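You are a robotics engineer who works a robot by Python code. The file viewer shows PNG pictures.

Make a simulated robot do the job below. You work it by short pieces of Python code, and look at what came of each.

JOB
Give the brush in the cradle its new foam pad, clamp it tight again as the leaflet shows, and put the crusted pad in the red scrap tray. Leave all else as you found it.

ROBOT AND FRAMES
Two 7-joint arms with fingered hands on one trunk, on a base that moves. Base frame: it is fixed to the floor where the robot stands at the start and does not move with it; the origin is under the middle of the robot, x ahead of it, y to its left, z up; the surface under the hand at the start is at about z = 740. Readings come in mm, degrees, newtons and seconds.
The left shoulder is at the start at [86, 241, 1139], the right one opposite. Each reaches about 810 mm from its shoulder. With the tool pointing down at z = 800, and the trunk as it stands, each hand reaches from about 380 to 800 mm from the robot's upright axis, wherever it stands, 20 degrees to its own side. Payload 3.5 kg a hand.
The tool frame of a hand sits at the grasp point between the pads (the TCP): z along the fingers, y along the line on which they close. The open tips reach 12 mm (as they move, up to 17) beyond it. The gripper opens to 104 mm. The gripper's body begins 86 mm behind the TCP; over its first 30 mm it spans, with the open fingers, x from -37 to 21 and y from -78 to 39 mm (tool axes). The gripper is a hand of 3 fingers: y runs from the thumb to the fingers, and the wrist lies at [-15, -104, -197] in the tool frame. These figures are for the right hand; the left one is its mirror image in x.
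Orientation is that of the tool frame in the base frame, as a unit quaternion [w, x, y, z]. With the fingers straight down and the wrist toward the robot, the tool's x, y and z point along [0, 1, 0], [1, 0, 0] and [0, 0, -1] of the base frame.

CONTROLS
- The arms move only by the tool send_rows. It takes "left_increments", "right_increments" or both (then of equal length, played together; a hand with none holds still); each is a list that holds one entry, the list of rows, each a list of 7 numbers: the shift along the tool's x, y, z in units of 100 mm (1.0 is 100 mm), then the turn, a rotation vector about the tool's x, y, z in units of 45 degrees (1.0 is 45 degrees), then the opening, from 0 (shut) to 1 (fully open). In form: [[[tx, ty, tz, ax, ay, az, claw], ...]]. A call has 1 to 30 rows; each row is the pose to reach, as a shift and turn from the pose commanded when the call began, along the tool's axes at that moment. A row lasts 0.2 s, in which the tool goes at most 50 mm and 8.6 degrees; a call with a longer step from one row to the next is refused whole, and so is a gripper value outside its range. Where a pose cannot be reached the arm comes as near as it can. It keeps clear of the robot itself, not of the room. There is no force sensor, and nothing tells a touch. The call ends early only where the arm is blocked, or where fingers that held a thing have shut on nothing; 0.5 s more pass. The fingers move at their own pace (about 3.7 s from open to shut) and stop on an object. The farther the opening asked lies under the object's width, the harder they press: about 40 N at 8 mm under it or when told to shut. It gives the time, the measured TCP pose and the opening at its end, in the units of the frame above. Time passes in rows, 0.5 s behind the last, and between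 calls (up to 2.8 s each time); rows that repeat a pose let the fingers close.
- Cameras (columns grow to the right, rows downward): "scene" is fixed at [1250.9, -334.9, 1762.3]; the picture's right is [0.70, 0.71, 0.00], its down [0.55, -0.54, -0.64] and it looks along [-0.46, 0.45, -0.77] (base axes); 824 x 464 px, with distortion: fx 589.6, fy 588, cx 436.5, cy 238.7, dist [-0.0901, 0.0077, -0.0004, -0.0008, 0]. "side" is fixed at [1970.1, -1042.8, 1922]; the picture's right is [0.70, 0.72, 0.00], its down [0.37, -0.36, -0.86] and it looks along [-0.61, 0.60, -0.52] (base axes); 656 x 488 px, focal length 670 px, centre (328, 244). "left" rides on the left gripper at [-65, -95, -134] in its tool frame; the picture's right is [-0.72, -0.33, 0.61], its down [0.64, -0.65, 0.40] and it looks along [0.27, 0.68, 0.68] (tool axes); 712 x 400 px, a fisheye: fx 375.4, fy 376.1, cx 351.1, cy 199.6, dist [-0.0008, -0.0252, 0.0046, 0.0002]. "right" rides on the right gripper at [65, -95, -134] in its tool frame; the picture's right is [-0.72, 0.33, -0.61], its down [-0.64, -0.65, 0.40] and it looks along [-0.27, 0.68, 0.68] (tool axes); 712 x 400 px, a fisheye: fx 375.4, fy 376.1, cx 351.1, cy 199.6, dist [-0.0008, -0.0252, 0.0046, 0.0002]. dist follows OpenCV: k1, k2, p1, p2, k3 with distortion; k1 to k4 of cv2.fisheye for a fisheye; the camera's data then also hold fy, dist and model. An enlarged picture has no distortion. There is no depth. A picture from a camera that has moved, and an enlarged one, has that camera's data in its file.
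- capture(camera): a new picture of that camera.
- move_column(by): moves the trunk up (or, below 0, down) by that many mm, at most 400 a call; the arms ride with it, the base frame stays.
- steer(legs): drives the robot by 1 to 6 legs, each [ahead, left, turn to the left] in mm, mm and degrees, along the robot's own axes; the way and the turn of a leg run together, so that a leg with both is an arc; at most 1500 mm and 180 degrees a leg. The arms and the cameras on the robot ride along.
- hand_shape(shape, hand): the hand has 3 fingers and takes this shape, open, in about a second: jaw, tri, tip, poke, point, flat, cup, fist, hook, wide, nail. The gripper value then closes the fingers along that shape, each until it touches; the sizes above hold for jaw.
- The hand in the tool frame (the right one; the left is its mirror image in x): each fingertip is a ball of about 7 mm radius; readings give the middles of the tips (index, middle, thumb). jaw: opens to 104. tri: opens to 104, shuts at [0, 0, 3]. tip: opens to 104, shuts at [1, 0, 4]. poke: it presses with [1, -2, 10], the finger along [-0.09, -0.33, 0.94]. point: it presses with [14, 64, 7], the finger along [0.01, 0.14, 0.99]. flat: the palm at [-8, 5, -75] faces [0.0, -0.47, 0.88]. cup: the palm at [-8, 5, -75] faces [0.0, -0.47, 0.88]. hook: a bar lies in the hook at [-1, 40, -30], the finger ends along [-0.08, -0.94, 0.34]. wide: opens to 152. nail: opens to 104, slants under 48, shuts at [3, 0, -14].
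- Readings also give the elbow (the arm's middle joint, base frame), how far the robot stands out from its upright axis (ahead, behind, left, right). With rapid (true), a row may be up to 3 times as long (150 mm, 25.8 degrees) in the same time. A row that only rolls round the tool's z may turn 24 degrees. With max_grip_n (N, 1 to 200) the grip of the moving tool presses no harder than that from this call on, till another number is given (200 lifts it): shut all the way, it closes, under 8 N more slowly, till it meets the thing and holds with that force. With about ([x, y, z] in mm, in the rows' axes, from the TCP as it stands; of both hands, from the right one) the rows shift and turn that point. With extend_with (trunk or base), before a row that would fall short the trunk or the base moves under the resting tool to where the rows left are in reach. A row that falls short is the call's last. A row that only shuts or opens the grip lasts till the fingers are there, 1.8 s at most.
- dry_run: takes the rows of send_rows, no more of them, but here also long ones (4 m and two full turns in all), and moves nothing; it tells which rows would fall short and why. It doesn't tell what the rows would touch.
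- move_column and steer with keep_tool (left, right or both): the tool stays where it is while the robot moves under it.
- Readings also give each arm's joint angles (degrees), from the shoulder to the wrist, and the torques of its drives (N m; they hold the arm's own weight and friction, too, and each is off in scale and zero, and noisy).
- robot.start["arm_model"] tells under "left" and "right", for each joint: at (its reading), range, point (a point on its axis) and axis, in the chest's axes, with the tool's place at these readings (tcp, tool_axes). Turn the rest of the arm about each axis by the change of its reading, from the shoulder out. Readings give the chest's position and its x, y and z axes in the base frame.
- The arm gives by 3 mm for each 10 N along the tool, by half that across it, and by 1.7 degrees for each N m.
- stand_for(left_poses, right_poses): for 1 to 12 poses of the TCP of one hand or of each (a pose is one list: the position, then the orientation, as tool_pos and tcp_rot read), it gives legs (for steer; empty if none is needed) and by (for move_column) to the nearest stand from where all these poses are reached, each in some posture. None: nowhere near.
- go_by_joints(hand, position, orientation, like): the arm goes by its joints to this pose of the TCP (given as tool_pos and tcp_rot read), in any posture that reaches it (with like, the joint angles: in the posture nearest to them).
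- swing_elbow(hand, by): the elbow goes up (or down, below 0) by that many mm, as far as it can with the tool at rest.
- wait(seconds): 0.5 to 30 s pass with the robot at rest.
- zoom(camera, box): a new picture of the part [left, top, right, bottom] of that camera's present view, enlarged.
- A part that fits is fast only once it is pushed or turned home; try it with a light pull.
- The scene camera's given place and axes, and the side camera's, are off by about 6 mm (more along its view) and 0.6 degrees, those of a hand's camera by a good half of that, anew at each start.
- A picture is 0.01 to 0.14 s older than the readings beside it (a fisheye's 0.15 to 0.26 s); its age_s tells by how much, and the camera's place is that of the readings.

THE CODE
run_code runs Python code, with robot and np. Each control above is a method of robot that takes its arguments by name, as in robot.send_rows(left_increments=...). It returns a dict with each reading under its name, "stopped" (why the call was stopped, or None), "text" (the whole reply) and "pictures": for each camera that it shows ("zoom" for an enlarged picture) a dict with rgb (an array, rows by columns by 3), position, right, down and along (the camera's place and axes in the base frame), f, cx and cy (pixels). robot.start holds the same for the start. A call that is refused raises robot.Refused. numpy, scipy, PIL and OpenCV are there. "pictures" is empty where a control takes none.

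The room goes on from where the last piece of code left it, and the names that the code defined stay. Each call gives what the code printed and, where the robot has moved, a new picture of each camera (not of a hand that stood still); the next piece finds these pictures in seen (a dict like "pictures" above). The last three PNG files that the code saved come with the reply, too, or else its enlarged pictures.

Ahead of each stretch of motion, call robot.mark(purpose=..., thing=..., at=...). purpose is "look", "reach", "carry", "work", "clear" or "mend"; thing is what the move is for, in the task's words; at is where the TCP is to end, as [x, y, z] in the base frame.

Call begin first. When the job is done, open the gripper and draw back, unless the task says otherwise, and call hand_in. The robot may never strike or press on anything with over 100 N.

Request:
begin()

```text
The code runs in /workdir/runs/start0.
t: 0.0
left_tool_pos: [322.2, 466.5, 945.6]
left_tcp_rot: [0.001, 0.708, 0.706, 0.0]
left_finger_gap: 103.5
left_shape: jaw
left_fingertips: [[-6.2, 57.8, 3.5], [11.1, 59.0, 3.9], [-0.2, -59.0, 2.1]]
left_joint angles: [-22.0, 46.6, 63.7, 135.1, 72.4, -92.1, 4.6]
left_joint torques: [0.76, 7.84, 4.25, 1.96, 0.05, 0.62, -0.03]
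left_elbow: [-4.6, 475.5, 971.2]
right_tool_pos: [546.2, 39.0, 972.5]
right_tcp_rot: [0.001, 0.707, 0.707, 0.001]
right_finger_gap: 103.6
right_shape: jaw
right_fingertips: [[5.7, 58.3, 2.7], [-10.6, 58.9, 5.1], [0.3, -59.4, 2.3]]
right_joint angles: [92.6, 5.7, -74.9, 92.2, 45.1, -98.3, 76.9]
right_joint torques: [12.84, -0.21, 5.24, 0.43, -0.43, 0.12, 0.04]
right_elbow: [385.5, -238.9, 1101.6]
trunk travel left (down, up): [-237.0, 518.0]
robot x, y, heading: [1.8, -2.4, 0.1]
stands out: [621.0, 240.0, 553.0, 305.0]
chest position: [67.2, -0.4, 1142.7]
chest axes: [[0.983, 0.0, -0.1838], [0.0, 1.0, 0.0], [0.1838, 0.0, 0.983]]
at 0 s; pictures: scene, right, left, side
```

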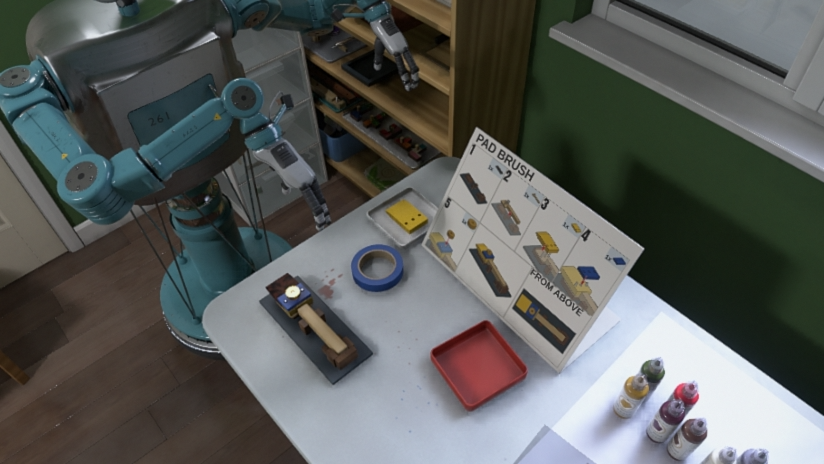

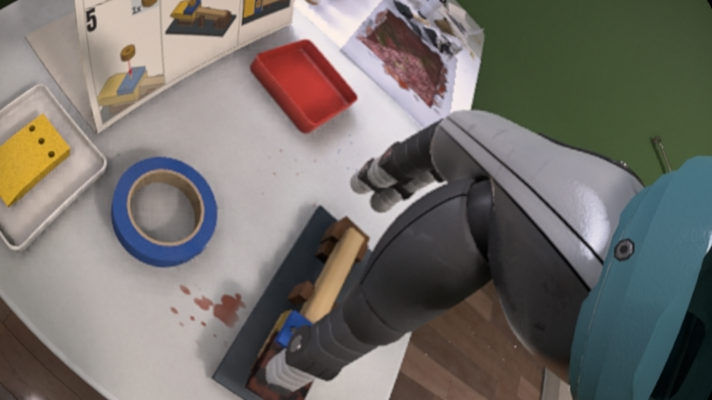

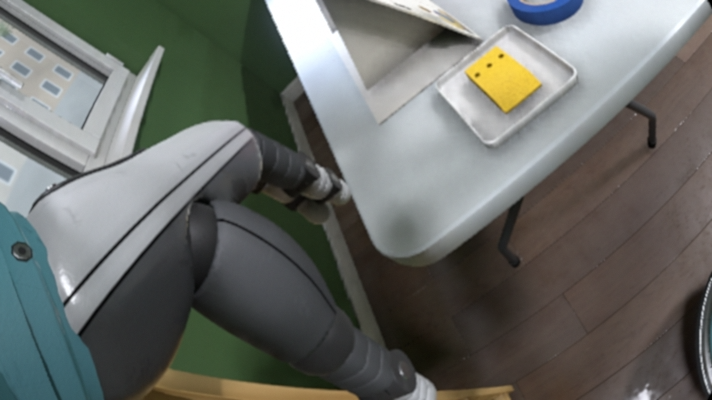

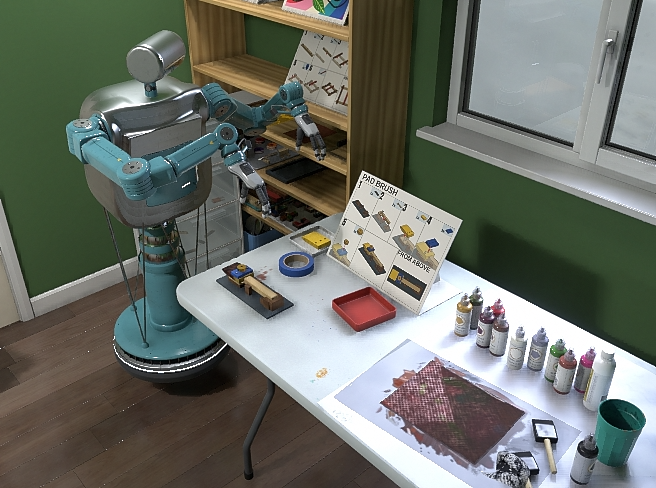

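```python
from PIL import Image
import cv2
def save(p,name,scale=1):
    im=Image.fromarray(p['rgb'] if isinstance(p,dict) else p)
    if scale!=1: im=im.resize((int(im.width*scale),int(im.height*scale)),Image.LANCZOS)
    im.save(name)
def zoom(cam,box,name=None):
    r=robot.zoom(camera=cam,box=box)
    p=r['pictures']['zoom']
    if name: save(p,name)
    return p
z1=zoom('scene',[415,120,655,375],'a.png')
z2=zoom('scene',[250,260,385,390],'b.png')
print({k:(v if k!='rgb' else v.shape) for k,v in z1.items()})
print(robot.start.keys())
print(robot.start['arm_model'])
```

```text
{'position': array([1250.9, -334.9, 1762.3]), 'right': array([0.6993, 0.7149, 0.    ]), 'down': array([ 0.547 , -0.5351, -0.6438]), 'along': array([-0.4602,  0.4502, -0.7652]), 'f': 1041.7, 'cx': 234.2, 'cy': 213.8, 'age_s': 0.031, 'rgb': (460, 824, 3)}
dict_keys(['stopped', 'text', 't', 'left_tool_pos', 'left_tcp_rot', 'left_finger_gap', 'left_shape', 'left_fingertips', 'left_joint angles', 'left_joint torques', 'left_elbow', 'right_tool_pos', 'right_tcp_rot', 'right_finger_gap', 'right_shape', 'right_fingertips', 'right_joint angles', 'right_joint torques', 'right_elbow', 'trunk travel left (down, up)', 'robot x, y, heading', 'stands out', 'chest position', 'chest axes', 'pictures', 'arm_model'])
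{'left': {'at': [-22.03, 46.58, 63.65, 135.14, 72.42, -92.07, 4.61], 'range': [[-66.0, 170.0], [-23.0, 147.0], [-147.0, 147.0], [2.0, 144.0], [-164.0, 164.0], [-115.0, 115.0], [-172.0, 172.0]], 'point': [[20.0, 173.5, 0.0], [20.0, 240.5, 0.0], [-3.3, 306.2, -57.7], [-38.9, 477.3, -179.6], [26.7, 497.4, -116.0], [148.8, 482.2, 27.9], [189.4, 482.1, -9.2]], 'axis': [[0.0, -1.0, 0.0], [0.927, 0.0, -0.3751], [0.2578, -0.7263, 0.6372], [0.7098, -0.3051, -0.6349], [-0.6452, 0.0803, -0.7598], [-0.0551, -0.9968, -0.0585], [-0.7382, 0.0012, 0.6746]], 'slides': [False, False, False, False, False, False, False], 'tcp': [287.7, 466.8, -146.8], 'tool_axes': [[0.0009, 1.0, -0.0009], [0.983, -0.0007, 0.1836], [0.1836, -0.001, -0.983]]}, 'right': {'at': [92.55, 5.66, -74.85, 92.23, 45.06, -98.35, 76.87], 'range': [[-66.0, 170.0], [-23.0, 147.0], [-147.0, 147.0], [2.0, 144.0], [-164.0, 164.0], [-115.0, 115.0], [-172.0, 172.0]], 'point': [[20.0, -173.5, 0.0], [20.0, -240.5, 0.0], [110.0, -249.4, 4.0], [322.2, -242.7, 21.0], [354.9, -158.6, 46.0], [363.3, 23.9, 95.9], [403.9, 23.8, 58.8]], 'axis': [[0.0, -1.0, 0.0], [0.0445, 0.0, -0.999], [0.9941, -0.0986, 0.0443], [-0.0687, -0.2601, 0.9631], [0.0448, 0.9637, 0.2634], [0.657, -0.227, 0.7189], [0.7381, -0.0006, -0.6747]], 'slides': [False, False, False, False, False, False, False], 'tcp': [502.2, 38.8, -78.9], 'tool_axes': [[0.0003, 1.0, -0.0005], [0.983, -0.0002, 0.1835], [0.1835, -0.0005, -0.983]]}}
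at 0 s; pictures: a.png, b.png
```

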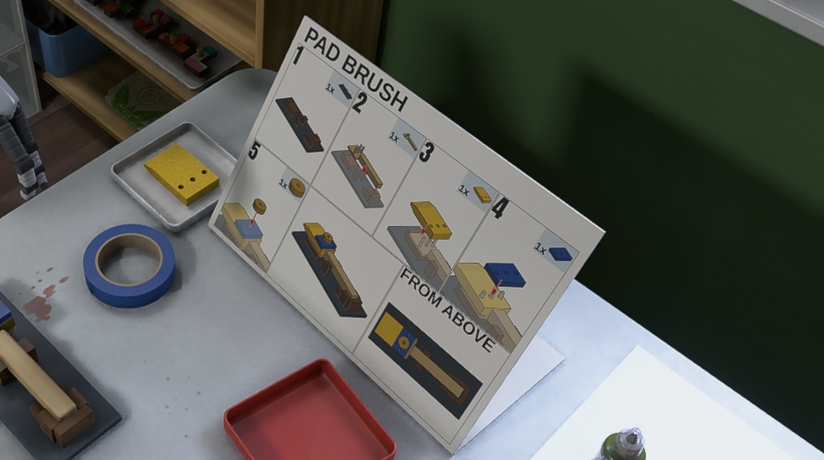

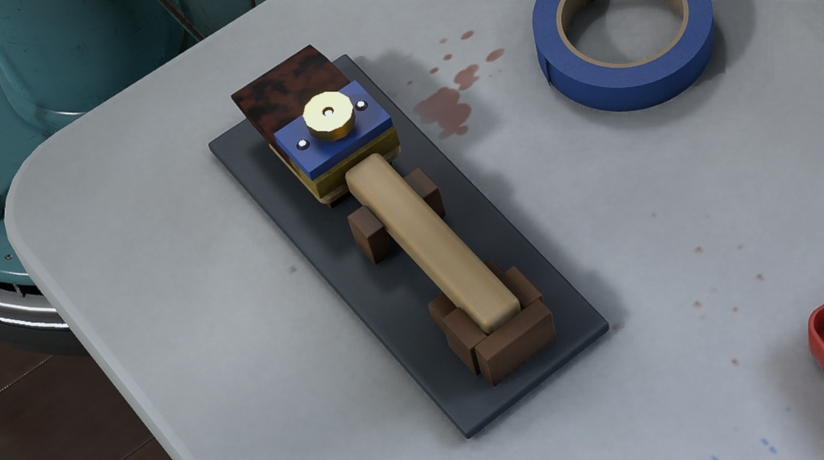

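```python
z3=zoom('scene',[510,205,640,300],'a.png')
z4=zoom('scene',[420,195,530,300],'b.png')
z5=zoom('scene',[260,268,330,322],'c.png')
```

```text
at 0 s; pictures: a.png, b.png, c.png
```

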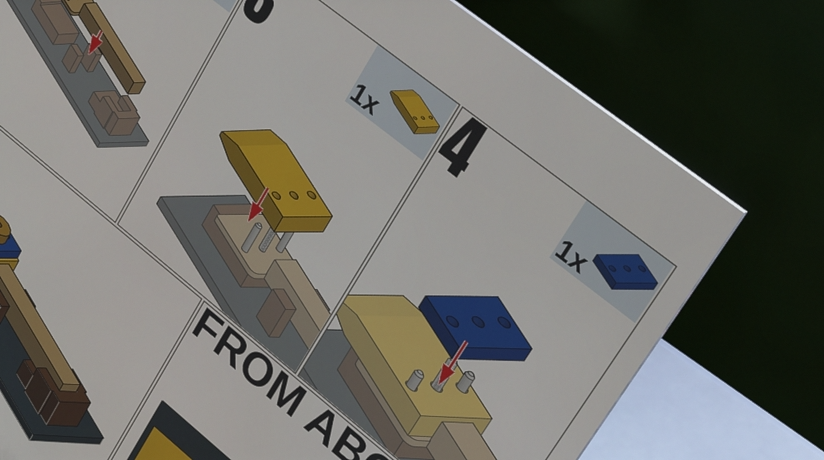

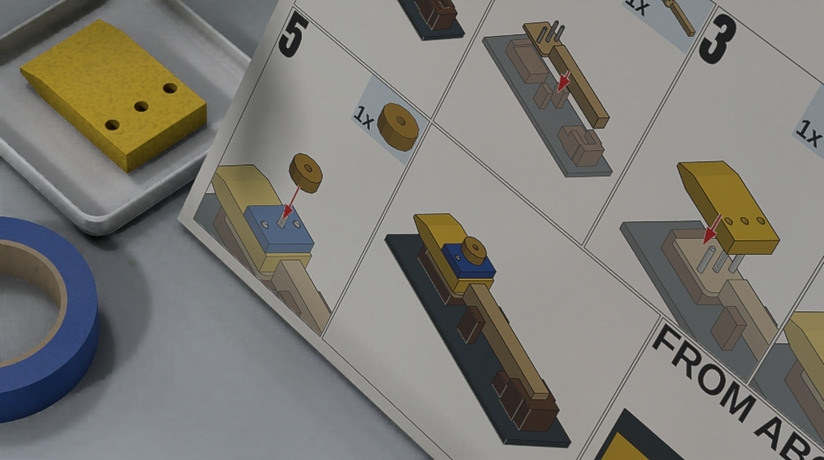

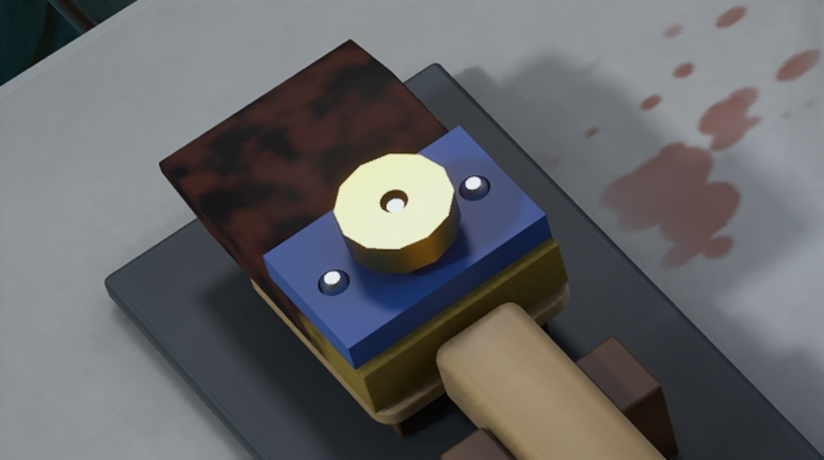

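```python
z6=zoom('scene',[500,270,600,360],'a.png')
z7=zoom('scene',[360,182,445,250],'b.png')
z8=zoom('side',[205,250,305,325],'c.png')
```

```text
at 0 s; pictures: a.png, b.png, c.png
```

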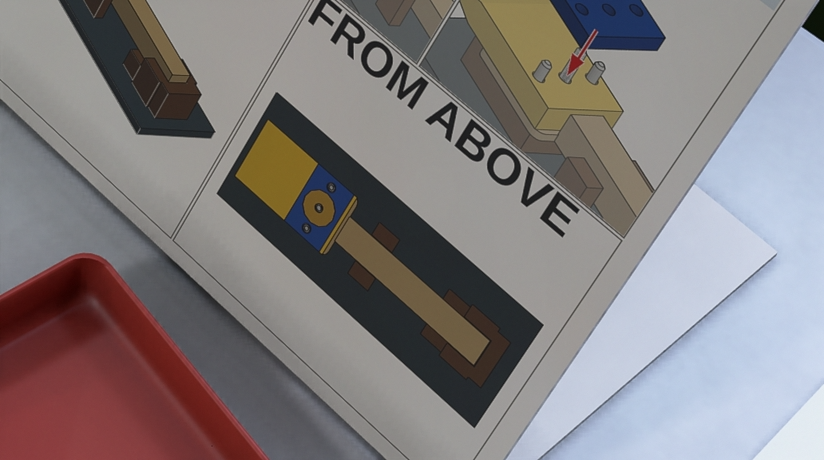

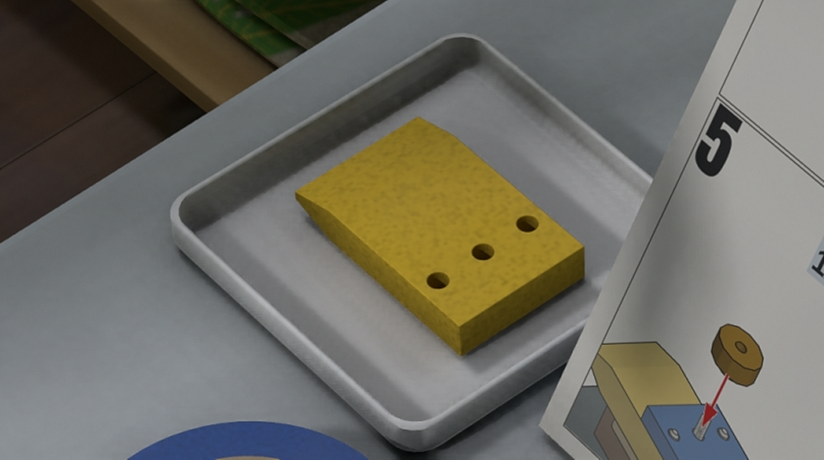

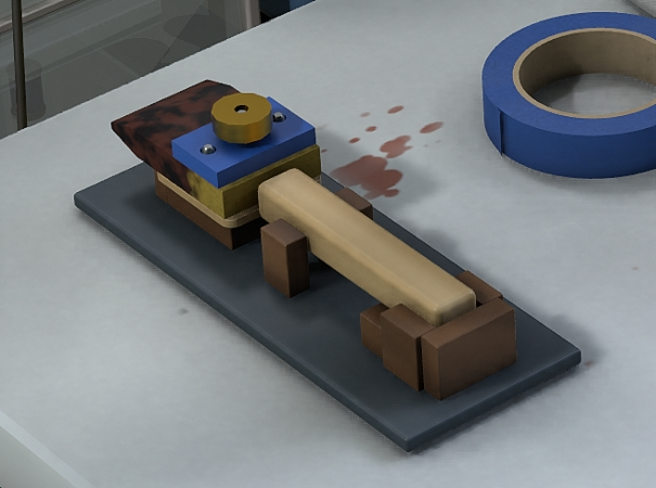

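```python
zr1=zoom('right',[200,190,400,400],'a.png')
zl1=zoom('left',[430,20,590,150],'b.png')
zr2=zoom('right',[0,80,130,255],'c.png')
for p in (zr1,zl1,zr2,z5,z7,z8):
    print({k:(v if k!='rgb' else v.shape) for k,v in p.items()})
for c,p in robot.start['pictures'].items():
    print(c,{k:(v if k!='rgb' else v.shape) for k,v in p.items()})
```

```text
{'position': array([ 449.9,  104.6, 1106.2]), 'right': array([ 0.3249, -0.7205,  0.6127]), 'down': array([-0.6536, -0.6393, -0.4051]), 'along': array([ 0.6836, -0.2688, -0.6787]), 'f': 1078.2, 'cx': 535.3, 'cy': 28.8, 'age_s': 0.217, 'rgb': (712, 712, 3)}
{'position': array([ 226.5,  403.9, 1077.8]), 'right': array([-0.327 , -0.7197, -0.6123]), 'down': array([-0.6521,  0.6409, -0.405 ]), 'along': array([ 0.6839,  0.2669, -0.679 ]), 'f': 1158.2, 'cx': -248.5, 'cy': 794.1, 'age_s': 0.174, 'rgb': (712, 712, 3)}
{'position': array([ 449.9,  104.6, 1106.2]), 'right': array([ 0.3249, -0.7205,  0.6127]), 'down': array([-0.6536, -0.6393, -0.4051]), 'along': array([ 0.6836, -0.2688, -0.6787]), 'f': 853.1, 'cx': 1285.9, 'cy': 478.6, 'age_s': 0.217, 'rgb': (712, 712, 3)}
{'position': array([1250.9, -334.9, 1762.3]), 'right': array([0.6993, 0.7149, 0.    ]), 'down': array([ 0.547 , -0.5351, -0.6438]), 'along': array([-0.4602,  0.4502, -0.7652]), 'f': 4940.8, 'cx': 1605.5, 'cy': -247.2, 'age_s': 0.031, 'rgb': (460, 824, 3)}
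{'position': array([1250.9, -334.9, 1762.3]), 'right': array([0.6993, 0.7149, 0.    ]), 'down': array([ 0.547 , -0.5351, -0.6438]), 'along': array([-0.4602,  0.4502, -0.7652]), 'f': 3967.1, 'cx': 640.9, 'cy': 383.2, 'age_s': 0.031, 'rgb': (460, 824, 3)}
{'position': array([ 1970.1, -1042.8,  1922. ]), 'right': array([0.6986, 0.7155, 0.    ]), 'down': array([ 0.3705, -0.3617, -0.8555]), 'along': array([-0.6121,  0.5977, -0.5178]), 'f': 4362.0, 'cx': 803.0, 'cy': -39.0, 'age_s': 0.034, 'rgb': (488, 656, 3)}
scene {'position': array([1250.9, -334.9, 1762.3]), 'right': array([0.6993, 0.7149, 0.    ]), 'down': array([ 0.547 , -0.5351, -0.6438]), 'along': array([-0.4602,  0.4502, -0.7652]), 'f': 589.6, 'cx': 436.5, 'cy': 238.7, 'fy': 588.0, 'dist': array([-0.0901,  0.0077, -0.0004, -0.0008,  0.    ]), 'model': 'radial', 'age_s': 0.031, 'rgb': (464, 824, 3)}
right {'position': array([ 449.9,  104.6, 1106.2]), 'right': array([ 0.3249, -0.7205,  0.6127]), 'down': array([-0.6536, -0.6393, -0.4051]), 'along': array([ 0.6836, -0.2688, -0.6787]), 'f': 375.4, 'cx': 351.1, 'cy': 199.6, 'fy': 376.1, 'dist': array([-0.0008, -0.0252,  0.0046,  0.0002]), 'model': 'fisheye', 'age_s': 0.217, 'rgb': (400, 712, 3)}
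left {'position': array([ 226.5,  403.9, 1077.8]), 'right': array([-0.327 , -0.7197, -0.6123]), 'down': array([-0.6521,  0.6409, -0.405 ]), 'along': array([ 0.6839,  0.2669, -0.679 ]), 'f': 375.4, 'cx': 351.1, 'cy': 199.6, 'fy': 376.1, 'dist': array([-0.0008, -0.0252,  0.0046,  0.0002]), 'model': 'fisheye', 'age_s': 0.174, 'rgb': (400, 712, 3)}
side {'position': array([ 1970.1, -1042.8,  1922. ]), 'right': array([0.6986, 0.7155, 0.    ]), 'down': array([ 0.3705, -0.3617, -0.8555]), 'along': array([-0.6121,  0.5977, -0.5178]), 'f': 670.4, 'cx': 328.0, 'cy': 244.0, 'age_s': 0.034, 'rgb': (488, 656, 3)}
at 0 s; pictures: a.png, b.png, c.png
```

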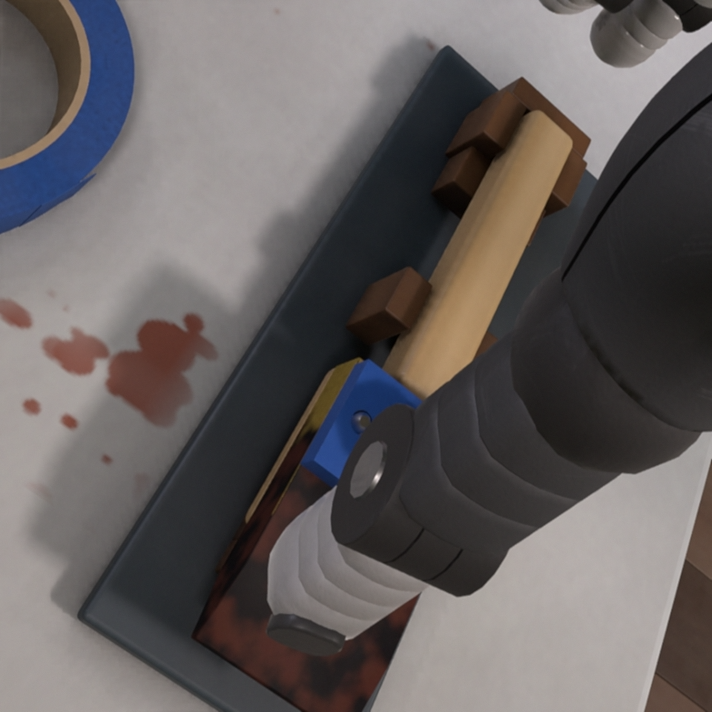

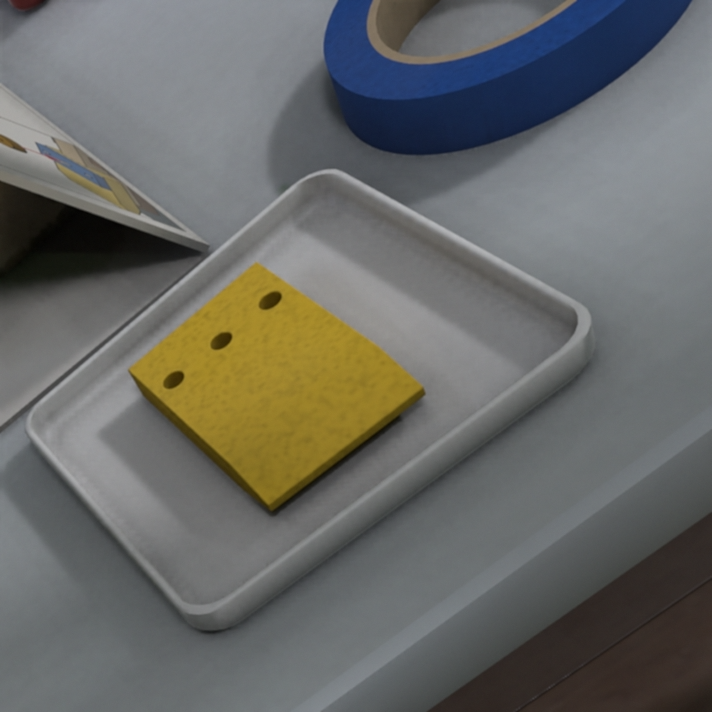

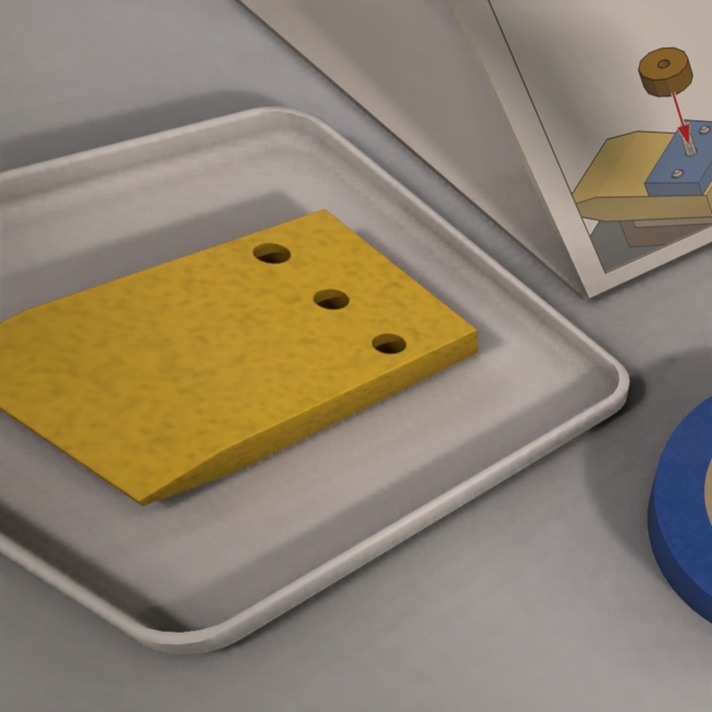

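```python
np.set_printoptions(precision=2,suppress=True,linewidth=160)
from scipy.spatial.transform import Rotation as Rot
def ray(p,u,v):
    d=np.array(p['right'])*(u-p['cx'])/p['f']+np.array(p['down'])*(v-p['cy'])/p['f']+np.array(p['along'])
    return np.array(p['position'],float),d/np.linalg.norm(d)
def tri(obs):
    A=np.zeros((3,3));b=np.zeros(3)
    rs=[ray(*o) for o in obs]
    for o,d in rs:
        M=np.eye(3)-np.outer(d,d);A+=M;b+=M@o
    X=np.linalg.solve(A,b)
    return X,np.array([np.linalg.norm(np.cross(X-o,d)) for o,d in rs])
def onz(p,u,v,z):
    o,d=ray(p,u,v);return o+d*(z-o[2])/d[2]
def proj(p,X):
    d=np.array(X,float)-p['position']
    return np.array([p['cx']+p['f']*(d@p['right'])/(d@p['along']),p['cy']+p['f']*(d@p['down'])/(d@p['along'])]).T
F={'h1':[(z7,437,280),(zl1,270,300),(zr2,389,343)],
'h2':[(z7,483,252),(zl1,221,341),(zr2,331,299)],
'h3':[(z7,527,223),(zl1,174,380),(zr2,272,253)],
'c1':[(z7,461,323),(zl1,258,263),(zr2,477,331)],
'c2':[(z7,584,245),(zl1,130,370),(zr2,325,210)],
'c3':[(z7,296,193),(zl1,425,390),(zr2,140,500)],
'pinL':[(z5,474,184),(z8,279,115),(zr1,362,420)],
'pinR':[(z5,332,279),(z8,208,148)],
'nut':[(z5,394,201),(z8,241,107)],
'pl_a':[(z5,546,212),(z8,315,127),(zr1,367,360)],
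'pl_b':[(z5,460,126),(z8,269,96),(zr1,312,460)],
'pl_c':[(z5,349,349),(z8,217,171)],
'pl_d':[(z5,263,256),(z8,172,139)],
'cr_a':[(z2,608,325),(z8,581,350),(zr1,447,46)],
'cr_b':[(z2,345,54),(zr1,82,615)],
'cr_c':[(z2,469,433),(z8,408,442)],
'cr_d':[(z2,209,145),(z8,75,195)],
'spot1':[(z5,683,70),(z8,370,128),(zr1,69,421)],
'spot2':[(z5,651,102),(z8,354,141),(zr1,69,421)],
}
for k,v in F.items():
    print(k,*tri(v))
```

```text
h1 [566.93 259.14 753.08] [17.43  7.49 11.84]
h2 [568.09 279.23 753.05] [17.37  7.88 11.51]
h3 [569.03 299.04 753.58] [17.37  8.36 11.36]
c1 [586.75 250.42 752.87] [16.07  7.   11.2 ]
c2 [589.8  305.39 753.68] [16.68  8.2  11.05]
c3 [497.26 256.43 743.81] [17.83  6.72 13.  ]
pinL [579.77 -34.8  799.62] [18.55 10.33 11.08]
pinR [ 614.11 -100.29  840.98] [6.93 6.93]
nut [616.44 -82.06 855.54] [6.76 6.76]
pl_a [597.25 -27.44 798.23] [18.09  9.98 10.66]
pl_b [561.92 -26.55 797.96] [18.57 10.4  11.08]
pl_c [ 631.53 -108.4   840.6 ] [6.62 6.62]
pl_d [ 598.9  -108.3   842.32] [6.63 6.63]
cr_a [763.32 -11.95 750.11] [17.48  9.51  9.73]
cr_b [504.52  -8.33 733.9 ] [13.81 13.81]
cr_c [ 781.94 -127.84  781.84] [6.76 6.76]
cr_d [ 546.14 -127.77  795.67] [6.47 6.47]
spot1 [551.33  36.39 748.33] [15.53 10.89  5.96]
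spot2 [550.28  30.08 742.5 ] [19.18  9.51 11.25]
at 0 s; pictures: none, as the robot has not moved
```

```python
def Rq(q): return Rot.from_quat([q[1],q[2],q[3],q[0]]).as_matrix()
def qR(R):
    q=Rot.from_matrix(R).as_quat();return [q[3],q[0],q[1],q[2]]
S=robot.start
def tips(r,h):
    return np.array(r[h+'_tool_pos'])+np.array(r[h+'_fingertips'])@Rq(r[h+'_tcp_rot']).T
def draw(p,pts,name,col=(255,0,0),r=4):
    im=p['rgb'].copy()
    for X in pts:
        u=proj(p,X);cv2.circle(im,(int(round(u[0])),int(round(u[1]))),r,col,1)
    save(im,name)
f1=zoom('scene',[270,160,360,240]);draw(f1,tips(S,'right'),'a.png')
f2=zoom('scene',[355,25,445,105]);draw(f2,tips(S,'left'),'b.png')
f3=zoom('side',[220,110,350,225]);draw(f3,list(tips(S,'left'))+list(tips(S,'right')),'c.png')
print(tips(S,'right'),tips(S,'left'))
```

```text
[[604.51  44.7  969.96]
 [605.11  28.4  967.57]
 [486.81  39.3  970.03]] [[379.99 460.13 942.19]
 [381.24 477.43 941.77]
 [263.2  466.46 943.42]]
at 0 s; pictures: a.png, b.png, c.png
```

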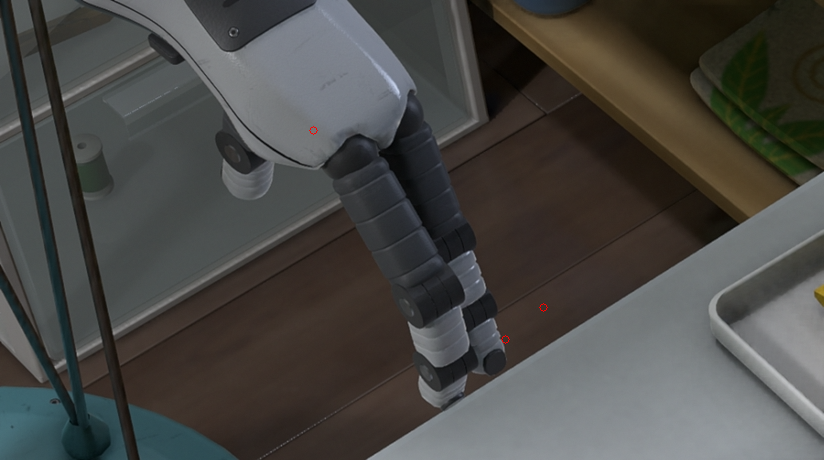

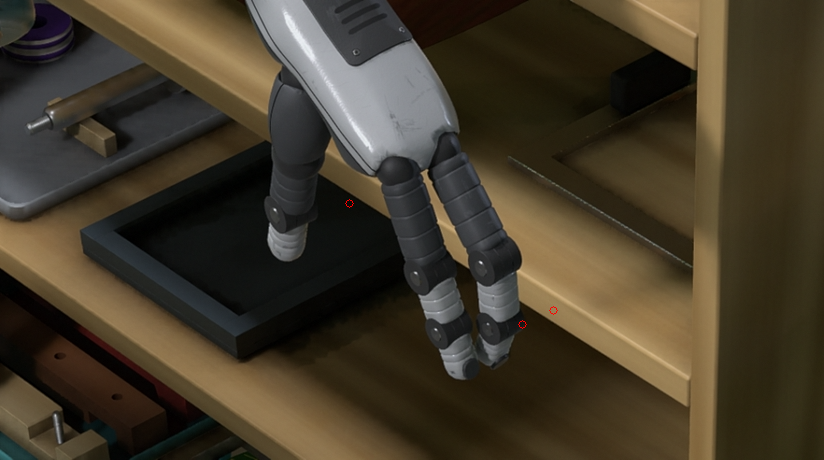

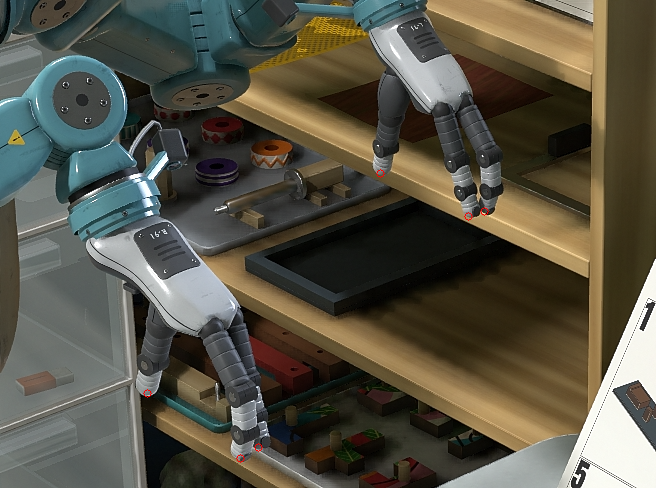

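```python
f4=zoom('right',[330,130,450,250]);draw(f4,tips(S,'right'),'a.png')
f5=zoom('right',[240,300,340,400]);draw(f5,tips(S,'right'),'b.png')
f6=zoom('left',[260,130,380,250]);draw(f6,tips(S,'left'),'c.png')
```

```text
at 0 s; pictures: a.png, b.png, c.png
```

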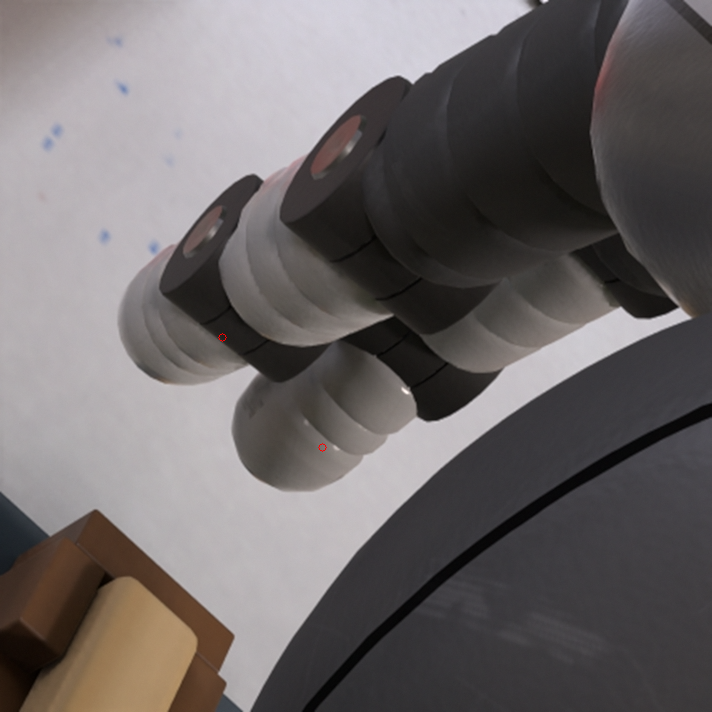

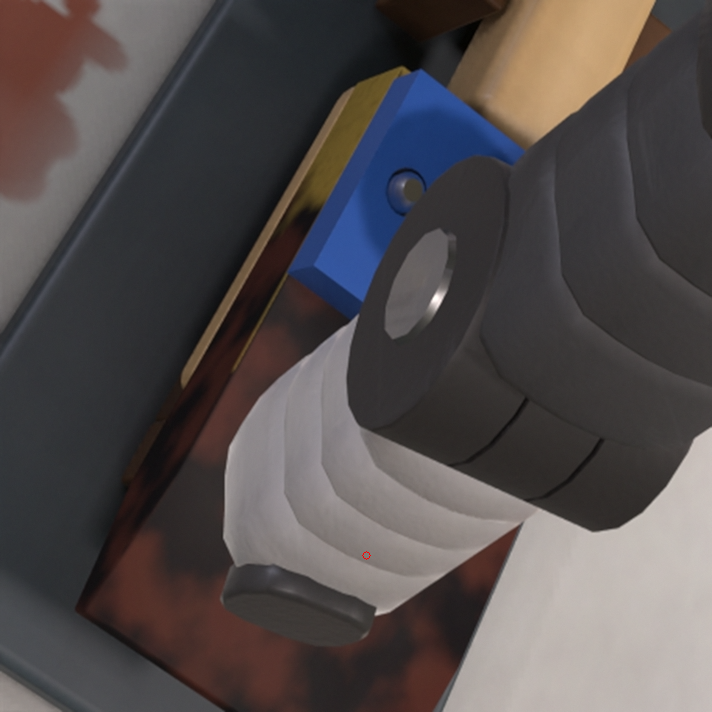

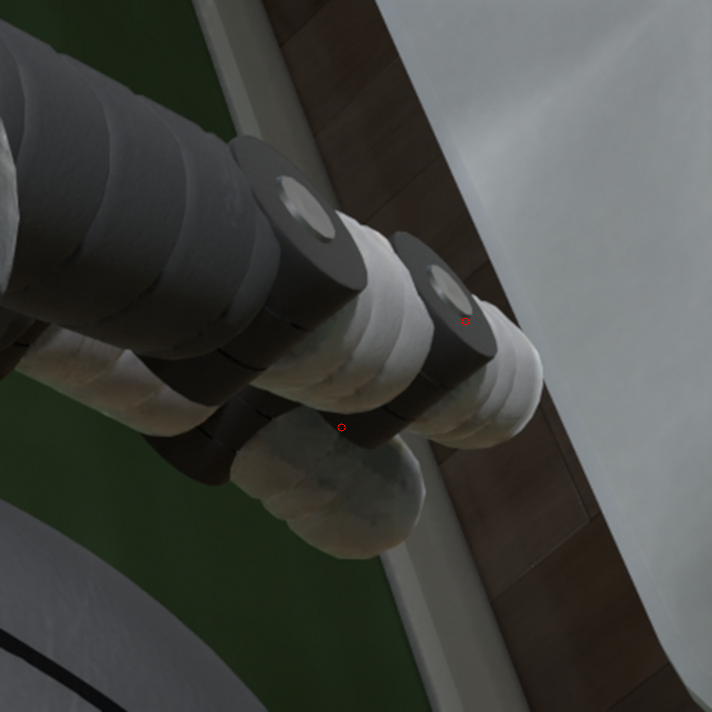

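```python
from scipy.optimize import least_squares
for p in (z1,z2,z3,z4,z5,z6,z7,f1,f2): p['cam']='scene'
for p in (z8,f3): p['cam']='side'
for p in (zr1,zr2,f4,f5): p['cam']='right'
for p in (zl1,f6): p['cam']='left'
def zoom(cam,box,name=None):
    r=robot.zoom(camera=cam,box=[int(round(b)) for b in box])
    p=r['pictures']['zoom'];p['cam']=cam
    if name: save(p,name)
    return p
CAMS=['scene','side','right','left']
CAL={c:np.zeros(6) for c in CAMS}
def campose(p,cal=None):
    c=(CAL if cal is None else cal)[p['cam']]
    if 'R0' not in p:
        M=np.array([p['right'],p['down'],p['along']]).T
        U,_,Vt=np.linalg.svd(M);p['R0']=U@Vt
    R=p['R0']
    return np.array(p['position'])+R@c[:3],R@Rot.from_rotvec(np.radians(c[3:])).as_matrix()
def ray(p,u,v):
    o,R=campose(p);d=R@np.array([(u-p['cx'])/p['f'],(v-p['cy'])/p['f'],1.]);return o,d/np.linalg.norm(d)
def proj(p,X,cal=None):
    o,R=campose(p,cal);d=(np.array(X,float)-o)@R
    return np.stack([p['cx']+p['f']*d[...,0]/d[...,2],p['cy']+p['f']*d[...,1]/d[...,2]],-1)
tr,tl=tips(S,'right'),tips(S,'left')
K=[(f1,tr[0],486,357,1.5),(f1,tr[1],441,390,1.5),(f1,tr[2],246,180,1.5),
(f2,tl[0],460,362,1.5),(f2,tl[1],492,349,1.5),(f2,tl[2],286,244,1.5),
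(f3,tr[0],258,444,2),(f3,tr[1],241,453,2),(f3,tr[2],147,388,2),(f3,tl[2],381,169,2),(f3,tl[0],471,212,2),(f3,tl[1],487,207,2),
(f4,tr[0],185,318,1.2),(f4,tr[1],298,426,1.2),(f6,tl[0],476,383,1.2),(f6,tl[1],358,492,1.2),(f5,tr[2],325,530,2)]
del F['spot2']
F['spot1']=[(z5,683,70),(z8,370,128),(zr1,32,406)]
F['spot2']=[(z5,651,102),(z8,354,141),(zr1,69,421)]
ZP={'spot1':(740,3),'spot2':(740,3)}
def BA(F,K,verbose=True):
    names=list(F)
    x0=np.concatenate([CAL[c] for c in CAMS]+[tri([o[:3] for o in F[n]])[0] for n in names])
    def res(x,lab=None):
        cal={c:x[6*i:6*i+6] for i,c in enumerate(CAMS)}
        out=[]
        for c in CAMS:
            s=np.array([6,6,10,.6,.6,.6])*(1 if c in('scene','side') else .55)
            out+=list(cal[c]/s)
        for i,n in enumerate(names):
            X=x[24+3*i:27+3*i]
            for o in F[n]:
                p=o[0];dist=np.linalg.norm(X-p['position'])
                e=(proj(p,X,cal)-o[1:3])*dist/p['f']
                if lab is not None: lab.setdefault(n,[]).append((p['cam'][:2],round(float(np.linalg.norm(e)),2)))
                out+=list(e/0.4)
            if n in ZP: out.append((X[2]-ZP[n][0])/ZP[n][1])
        for p,X,u,v,s in K:
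            e=(proj(p,X,cal)-[u,v])*np.linalg.norm(X-p['position'])/p['f']
            if lab is not None: lab.setdefault('K',[]).append((p['cam'][:2],round(float(np.linalg.norm(e)),2)))
            out+=list(e/s)
        return np.array(out)
    r=least_squares(res,x0,loss='soft_l1',f_scale=2)
    lab={};res(r.x,lab)
    cov=np.linalg.inv(r.jac.T@r.jac);sd=np.sqrt(np.diag(cov))
    for i,c in enumerate(CAMS):
        CAL[c]=r.x[6*i:6*i+6];print(c,CAL[c],sd[6*i:6*i+6])
    P={n:r.x[24+3*i:27+3*i] for i,n in enumerate(names)}
    if verbose:
        for i,n in enumerate(names): print(n,P[n],sd[24+3*i:27+3*i],lab[n])
        print(lab.get('K'))
    return P
P=BA(F,K)
```

```text
scene [ 4.66 -7.22  3.08  0.38  0.74  0.52] [3.53 3.46 3.29 0.16 0.17 0.16]
side [-0.21  3.66  2.99  0.01 -0.02 -0.07] [4.42 4.63 6.14 0.12 0.12 0.19]
right [ 2.87  1.36 -7.67 -0.06 -0.08 -0.11] [1.22 1.15 1.25 0.21 0.24 0.16]
left [-0.95 -5.46  3.43  0.2  -0.24 -0.23] [1.37 1.32 2.07 0.26 0.26 0.23]
h1 [568.01 268.03 761.65] [0.89 0.82 1.13] [('sc', 0.47), ('le', 0.28), ('ri', 0.1)]
h2 [569.34 288.03 761.34] [0.89 0.83 1.12] [('sc', 0.35), ('le', 0.31), ('ri', 0.18)]
h3 [570.62 307.75 761.53] [0.9  0.84 1.11] [('sc', 0.17), ('le', 0.12), ('ri', 0.04)]
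c1 [588.05 258.9  761.02] [0.92 0.84 1.21] [('sc', 1.16), ('le', 0.25), ('ri', 0.42)]
c2 [591.63 313.95 761.3 ] [0.91 0.87 1.14] [('sc', 0.36), ('le', 0.35), ('ri', 0.05)]
c3 [498.38 265.35 753.97] [0.89 0.81 1.11] [('sc', 0.07), ('le', 0.19), ('ri', 0.19)]
pinL [577.2  -26.31 800.61] [0.96 0.87 0.93] [('sc', 0.26), ('si', 0.18), ('ri', 0.08)]
pinR [574.76 -66.09 799.39] [1.4  1.08 1.47] [('sc', 0.15), ('si', 0.15)]
nut [577.01 -46.97 814.24] [1.39 1.05 1.45] [('sc', 0.18), ('si', 0.19)]
pl_a [594.84 -19.07 799.11] [0.97 0.87 0.93] [('sc', 0.26), ('si', 0.26), ('ri', 0.21)]
pl_b [559.3  -17.95 798.86] [0.94 0.84 0.93] [('sc', 0.21), ('si', 0.15), ('ri', 0.09)]
pl_c [593.81 -75.2  799.95] [1.39 1.09 1.46] [('sc', 0.14), ('si', 0.14)]
pl_d [558.21 -73.97 800.08] [1.42 1.08 1.48] [('sc', 0.04), ('si', 0.04)]
cr_a [761.98  -4.43 750.64] [1.29 1.08 1.2 ] [('sc', 0.59), ('si', 0.5), ('ri', 0.15)]
cr_b [504.1    5.23 750.11] [1.   0.88 1.16] [('sc', 0.09), ('ri', 0.08)]
cr_c [ 756.43 -100.28  747.19] [1.51 1.24 1.59] [('sc', 0.2), ('si', 0.2)]
cr_d [501.58 -92.9  750.05] [1.59 1.19 1.65] [('sc', 0.09), ('si', 0.1)]
spot1 [545.37  51.32 742.49] [0.98 0.83 1.01] [('sc', 0.11), ('si', 0.19), ('ri', 0.07)]
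spot2 [547.64  39.17 741.92] [0.99 0.85 1.02] [('sc', 0.27), ('si', 0.2), ('ri', 0.09)]
[('sc', 1.41), ('sc', 0.82), ('sc', 0.98), ('sc', 0.59), ('sc', 0.31), ('sc', 0.76), ('si', 2.0), ('si', 0.43), ('si', 0.58), ('si', 0.6), ('si', 1.19), ('si', 1.21), ('ri', 1.14), ('ri', 0.91), ('le', 0.63), ('le', 0.35), ('ri', 4.6)]
at 0 s; pictures: none, as the robot has not moved
```

```python
from scipy.spatial.transform import Slerp
def Rd(psi):
    a=np.radians(psi);y=np.array([np.cos(a),np.sin(a),0]);z=np.array([0,0,-1.]);return np.array([np.cross(y,z),y,z]).T
def yaw(R): return np.degrees(np.arctan2(R[1,1],R[0,1]))
CMD={h:[np.array(S[h+'_tool_pos'],float),Rq(S[h+'_tcp_rot']),1.0] for h in ('left','right')}
def torows(h,poses):
    p0,R0,_=CMD[h]
    return [[float(v) for v in list(R0.T@(np.array(p)-p0)/100)+list(Rot.from_matrix(R0.T@R).as_rotvec(degrees=True)/45)+[g]] for p,R,g in poses]
def dry(h,poses):
    r=robot.dry_run(**{h+'_increments':[torows(h,poses)]});print(r['text']);return r
N0=np.array([577,-47,809.])
r=dry('right',[(N0+[0,0,60],Rd(0),1)]+[(N0,Rd(a),1) for a in range(0,-130,-15)])
r=dry('right',[(N0+[0,0,60],Rd(0),1)]+[(N0,Rd(a),1) for a in range(0,260,15)])
print(r.keys())
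for n,(u,v) in {'lf_bl':(208,225),'lf_br':(452,454)}.items(): print(n,onz(z1,u,v,741))
```

```text
right hand would fall short: row 9, 10 (row 9: joint 2 at its end (1 is at the shoulder); short by 3.0 mm and 9.0 degrees; the last pose is in reach with the trunk moved by -200.0 mm; with extend_with the robot looks for a place from which the rows are in reach)
right fingertips at the last pose, as now bent (base frame): [[552.0, -100.0, 806.0], [536.0, -93.0, 805.0], [605.0, 4.0, 807.0]]
right hand would fall short: row 11, 12, 13, 14, 15, 16, 17, 18, 19 (row 11: the arm is stretched; short by 1.0 mm and 14.0 degrees; the last pose is in reach with the trunk moved by -150.0 mm; with extend_with the robot looks for a place from which the rows are in reach)
right fingertips at the last pose, as now bent (base frame): [[566.0, -105.0, 806.0], [550.0, -101.0, 805.0], [591.0, 10.0, 807.0]]
dict_keys(['stopped', 'text', 'right hand would fall short', 'right fingertips at the last pose, as now bent (base frame)', 'pictures'])
lf_bl [626.67 259.23 741.  ]
lf_br [1043.7  220.4  741. ]
at 0 s; pictures: scene, side
```

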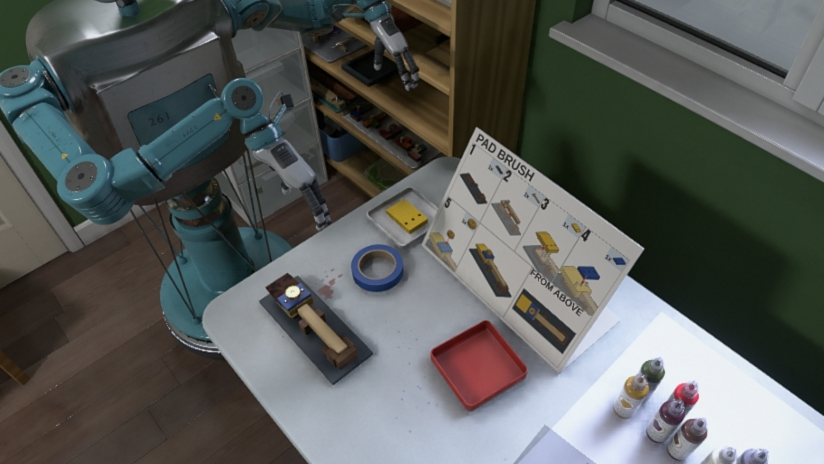

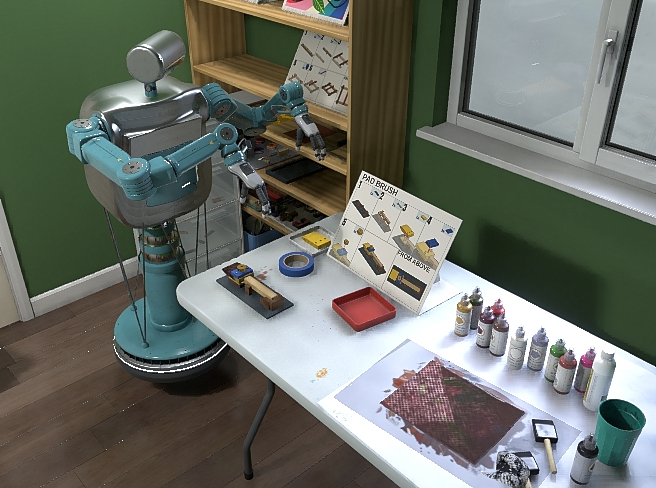

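```python
im=z5['rgb'].astype(int)
m=((im[...,0]>225)&(im[...,1]>225)).astype(np.uint8)
cs,_=cv2.findContours(m,cv2.RETR_EXTERNAL,cv2.CHAIN_APPROX_NONE)
c=max(cs,key=cv2.contourArea)[:,0]
pts=np.array([onz(z5,u,v,814.2) for u,v in c])[:,:2]
def fit12(pts):
    best=None
    for a0 in (0,10,20):
        def f(x):
            d=pts-x[:2];a=np.degrees(np.arctan2(d[:,1],d[:,0]));da=(a-x[3]+15)%30-15
            return np.linalg.norm(d,axis=1)*np.cos(np.radians(da))-x[2]
        r=least_squares(f,[*pts.mean(0),14,a0],loss='soft_l1',f_scale=.2)
        if best is None or r.cost<best.cost: best=r
    return best.x,np.sqrt(np.mean(best.fun**2))
print(fit12(pts))
# heights along vertical edges
def zat(p,u,v,xy):
    o,d=ray(p,u,v);t=((np.array(xy)-o[:2])@d[:2])/(d[:2]@d[:2]);return (o+d*t)
zs=zoom('side',[218,255,268,292],'a.png');print(zs['f'])
for u,v in [(349,349),(354,367)]: print(zat(z5,u,v,P['pl_c'][:2]))
zt=zoom('scene',[420,310,540,420],'b.png')
save(zs['rgb'][130:370,180:480],'c.png',3)
```

```text
(array([576.98, -46.88,  13.14,  12.81]), np.float64(0.08847447649765365))
8795.4
[593.85 -75.1  799.83]
[593.76 -75.32 792.43]
at 0 s; pictures: a.png, b.png, c.png
```

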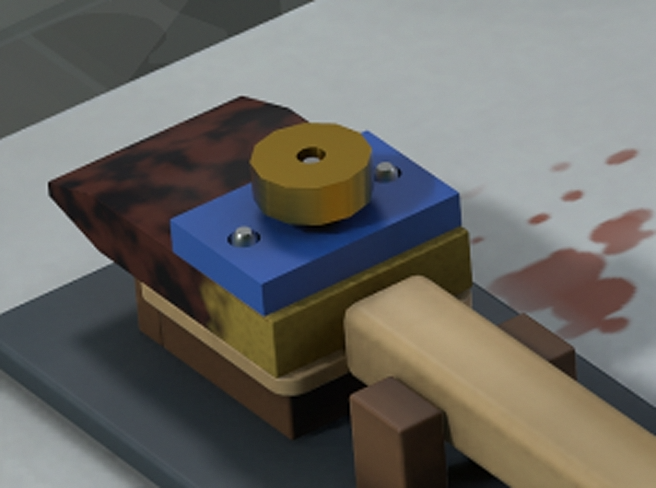

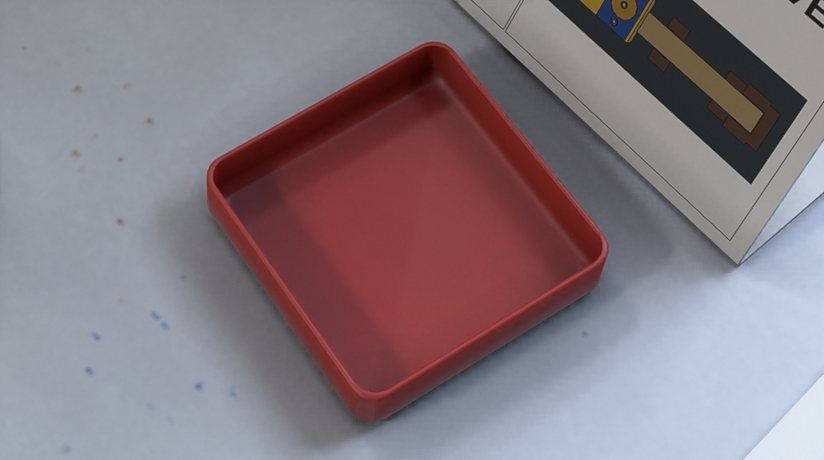

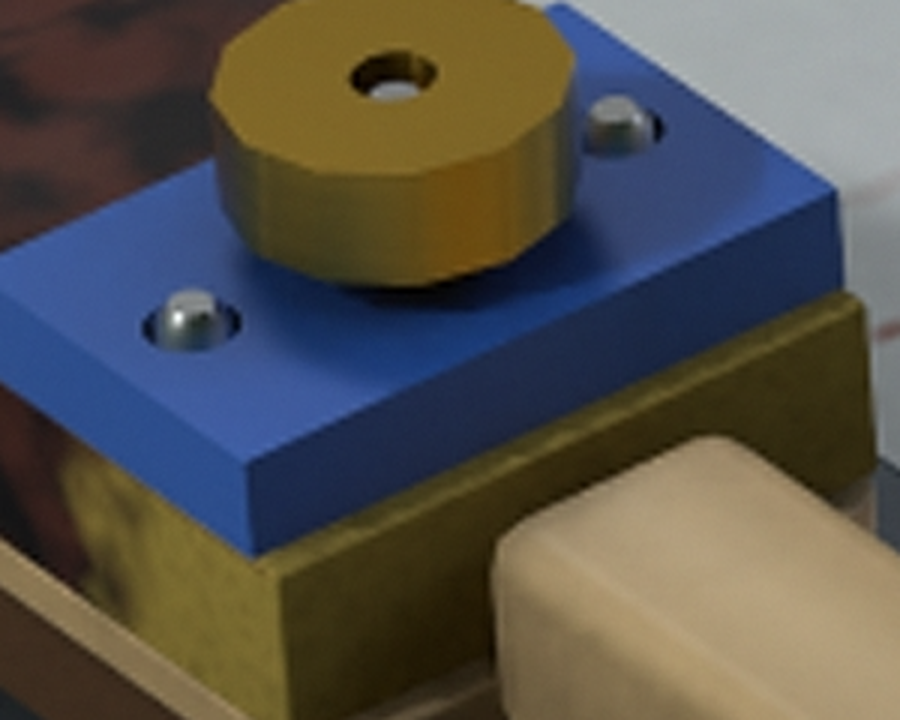

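```python
LAST=dict(S)
def path(h,wps,step=30,astep=7,nmin=2,ease=True):
    """smooth rows through waypoints (pos,R,grip)"""
    pts=[tuple(CMD[h])]+[(np.array(p,float),R,g) for p,R,g in wps]
    L=[0]
    for a,b in zip(pts,pts[1:]):
        L.append(L[-1]+max(np.linalg.norm(b[0]-a[0])/step,np.degrees(Rot.from_matrix(a[1].T@b[1]).magnitude())/astep,1e-3))
    L=np.array(L);n=max(nmin,int(np.ceil(L[-1]+(1 if ease else 0))))
    w=np.ones(n)
    if ease and n>2: w[0]=w[-1]=.5
    s=np.minimum(np.cumsum(w)/w.sum()*L[-1],L[-1])
    from scipy.interpolate import PchipInterpolator as PI
    pp=PI(L,np.array([p[0] for p in pts]))(s);gg=np.interp(s,L,[p[2] for p in pts])
    RR=Slerp(L,Rot.from_matrix([p[1] for p in pts]))(s).as_matrix()
    return [(pp[i],RR[i],float(np.clip(gg[i],0,1))) for i in range(n)]
def report(r,h):
    R=Rq(r[h+'_tcp_rot'])
    print(h,'t',r['t'],'stopped',r['stopped'],'pos',r[h+'_tool_pos'],'yaw %.1f'%yaw(R),'gap',r[h+'_finger_gap'],'| err',np.array(r[h+'_tool_pos'])-CMD[h][0],Rot.from_matrix(R@CMD[h][1].T).as_rotvec(degrees=True))
    print('   tips',r[h+'_fingertips'],'q',r[h+'_joint angles'],'tau',r[h+'_joint torques'])
LOG=[]
def send(h,poses,**kw):
    global LAST
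    d=poses if isinstance(poses,dict) else {h:poses}
    n=max(len(v) for v in d.values())
    d={k:list(v)+[v[-1]]*(n-len(v)) for k,v in d.items()}
    r=robot.send_rows(**{k+'_increments':[torows(k,v)] for k,v in d.items()},**kw)
    for k,v in d.items():
        CMD[k]=[np.array(v[-1][0],float),v[-1][1],v[-1][2]];report(r,k)
    extra=[k for k in r if k not in S]
    if extra or r['stopped']: print({k:r[k] for k in extra})
    LAST=r;LOG.append({k:v for k,v in r.items() if k!='pictures'})
    return r
def go(h,wps,step=30,astep=7,nmin=2,**kw): return send(h,path(h,wps,step,astep,nmin),**kw)
def fullproj(cam,X):
    p=robot.capture(camera=cam)['pictures'][cam];p['cam']=cam
    o,R=campose(p);d=(np.array(X,float)-o)@R
    Km=np.array([[p['f'],0,p['cx']],[0,p.get('fy',p['f']),p['cy']],[0,0,1]])
    if p.get('model')=='fisheye': u=cv2.fisheye.projectPoints(d.reshape(1,1,3),np.zeros(3),np.zeros(3),Km,np.array(p['dist']))[0]
    else: u=cv2.projectPoints(d.reshape(1,1,3),np.zeros(3),np.zeros(3),Km,np.array(p.get('dist',np.zeros(5))))[0]
    return u.ravel(),p
def look(cam,X,half,name=None):
    u,p=fullproj(cam,X);H,W=p['rgb'].shape[:2]
    hy=half if cam in('left','right') else half*H/W
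    cx=np.clip(u[0],half,W-half);cy=np.clip(u[1],hy,H-hy)
    z=zoom(cam,[cx-half,cy-hy,cx+half,cy+hy],name);z['rd']={k:v for k,v in LAST.items() if k not in('pictures','text')}
    return z
robot.mark(purpose='reach',thing='thumb nut of the brush',at=[577,-47,806])
go('right',[([570,-25,895],Rd(-45),0.7)])
v1=look('right',[600,-47,790],110,'a.png');v1b=look('right',[577,-47,805],55,'b.png')
f7=look('scene',CMD['right'][0],50);draw(f7,tips(LAST,'right'),'c.png')
```

```text
right t 2.1 stopped None pos [569.0, -25.3, 895.0] yaw -45.2 gap 67.2 | err [-1.  -0.3  0. ] [-0.04  0.11 -0.18]
   tips [[6.2, 42.0, 3.9], [-11.2, 41.9, 5.1], [0.0, -39.7, 2.7]] q [94.1, 2.2, -90.2, 77.3, 51.2, -106.2, 116.2] tau [13.2, -0.55, 4.97, -0.32, -0.38, -0.22, 0.03]
{"right joints allow a turn about the tool's z of": [50.0, -170.0]}
at 2 s; pictures: scene, right, side, a.png, b.png, c.png
```

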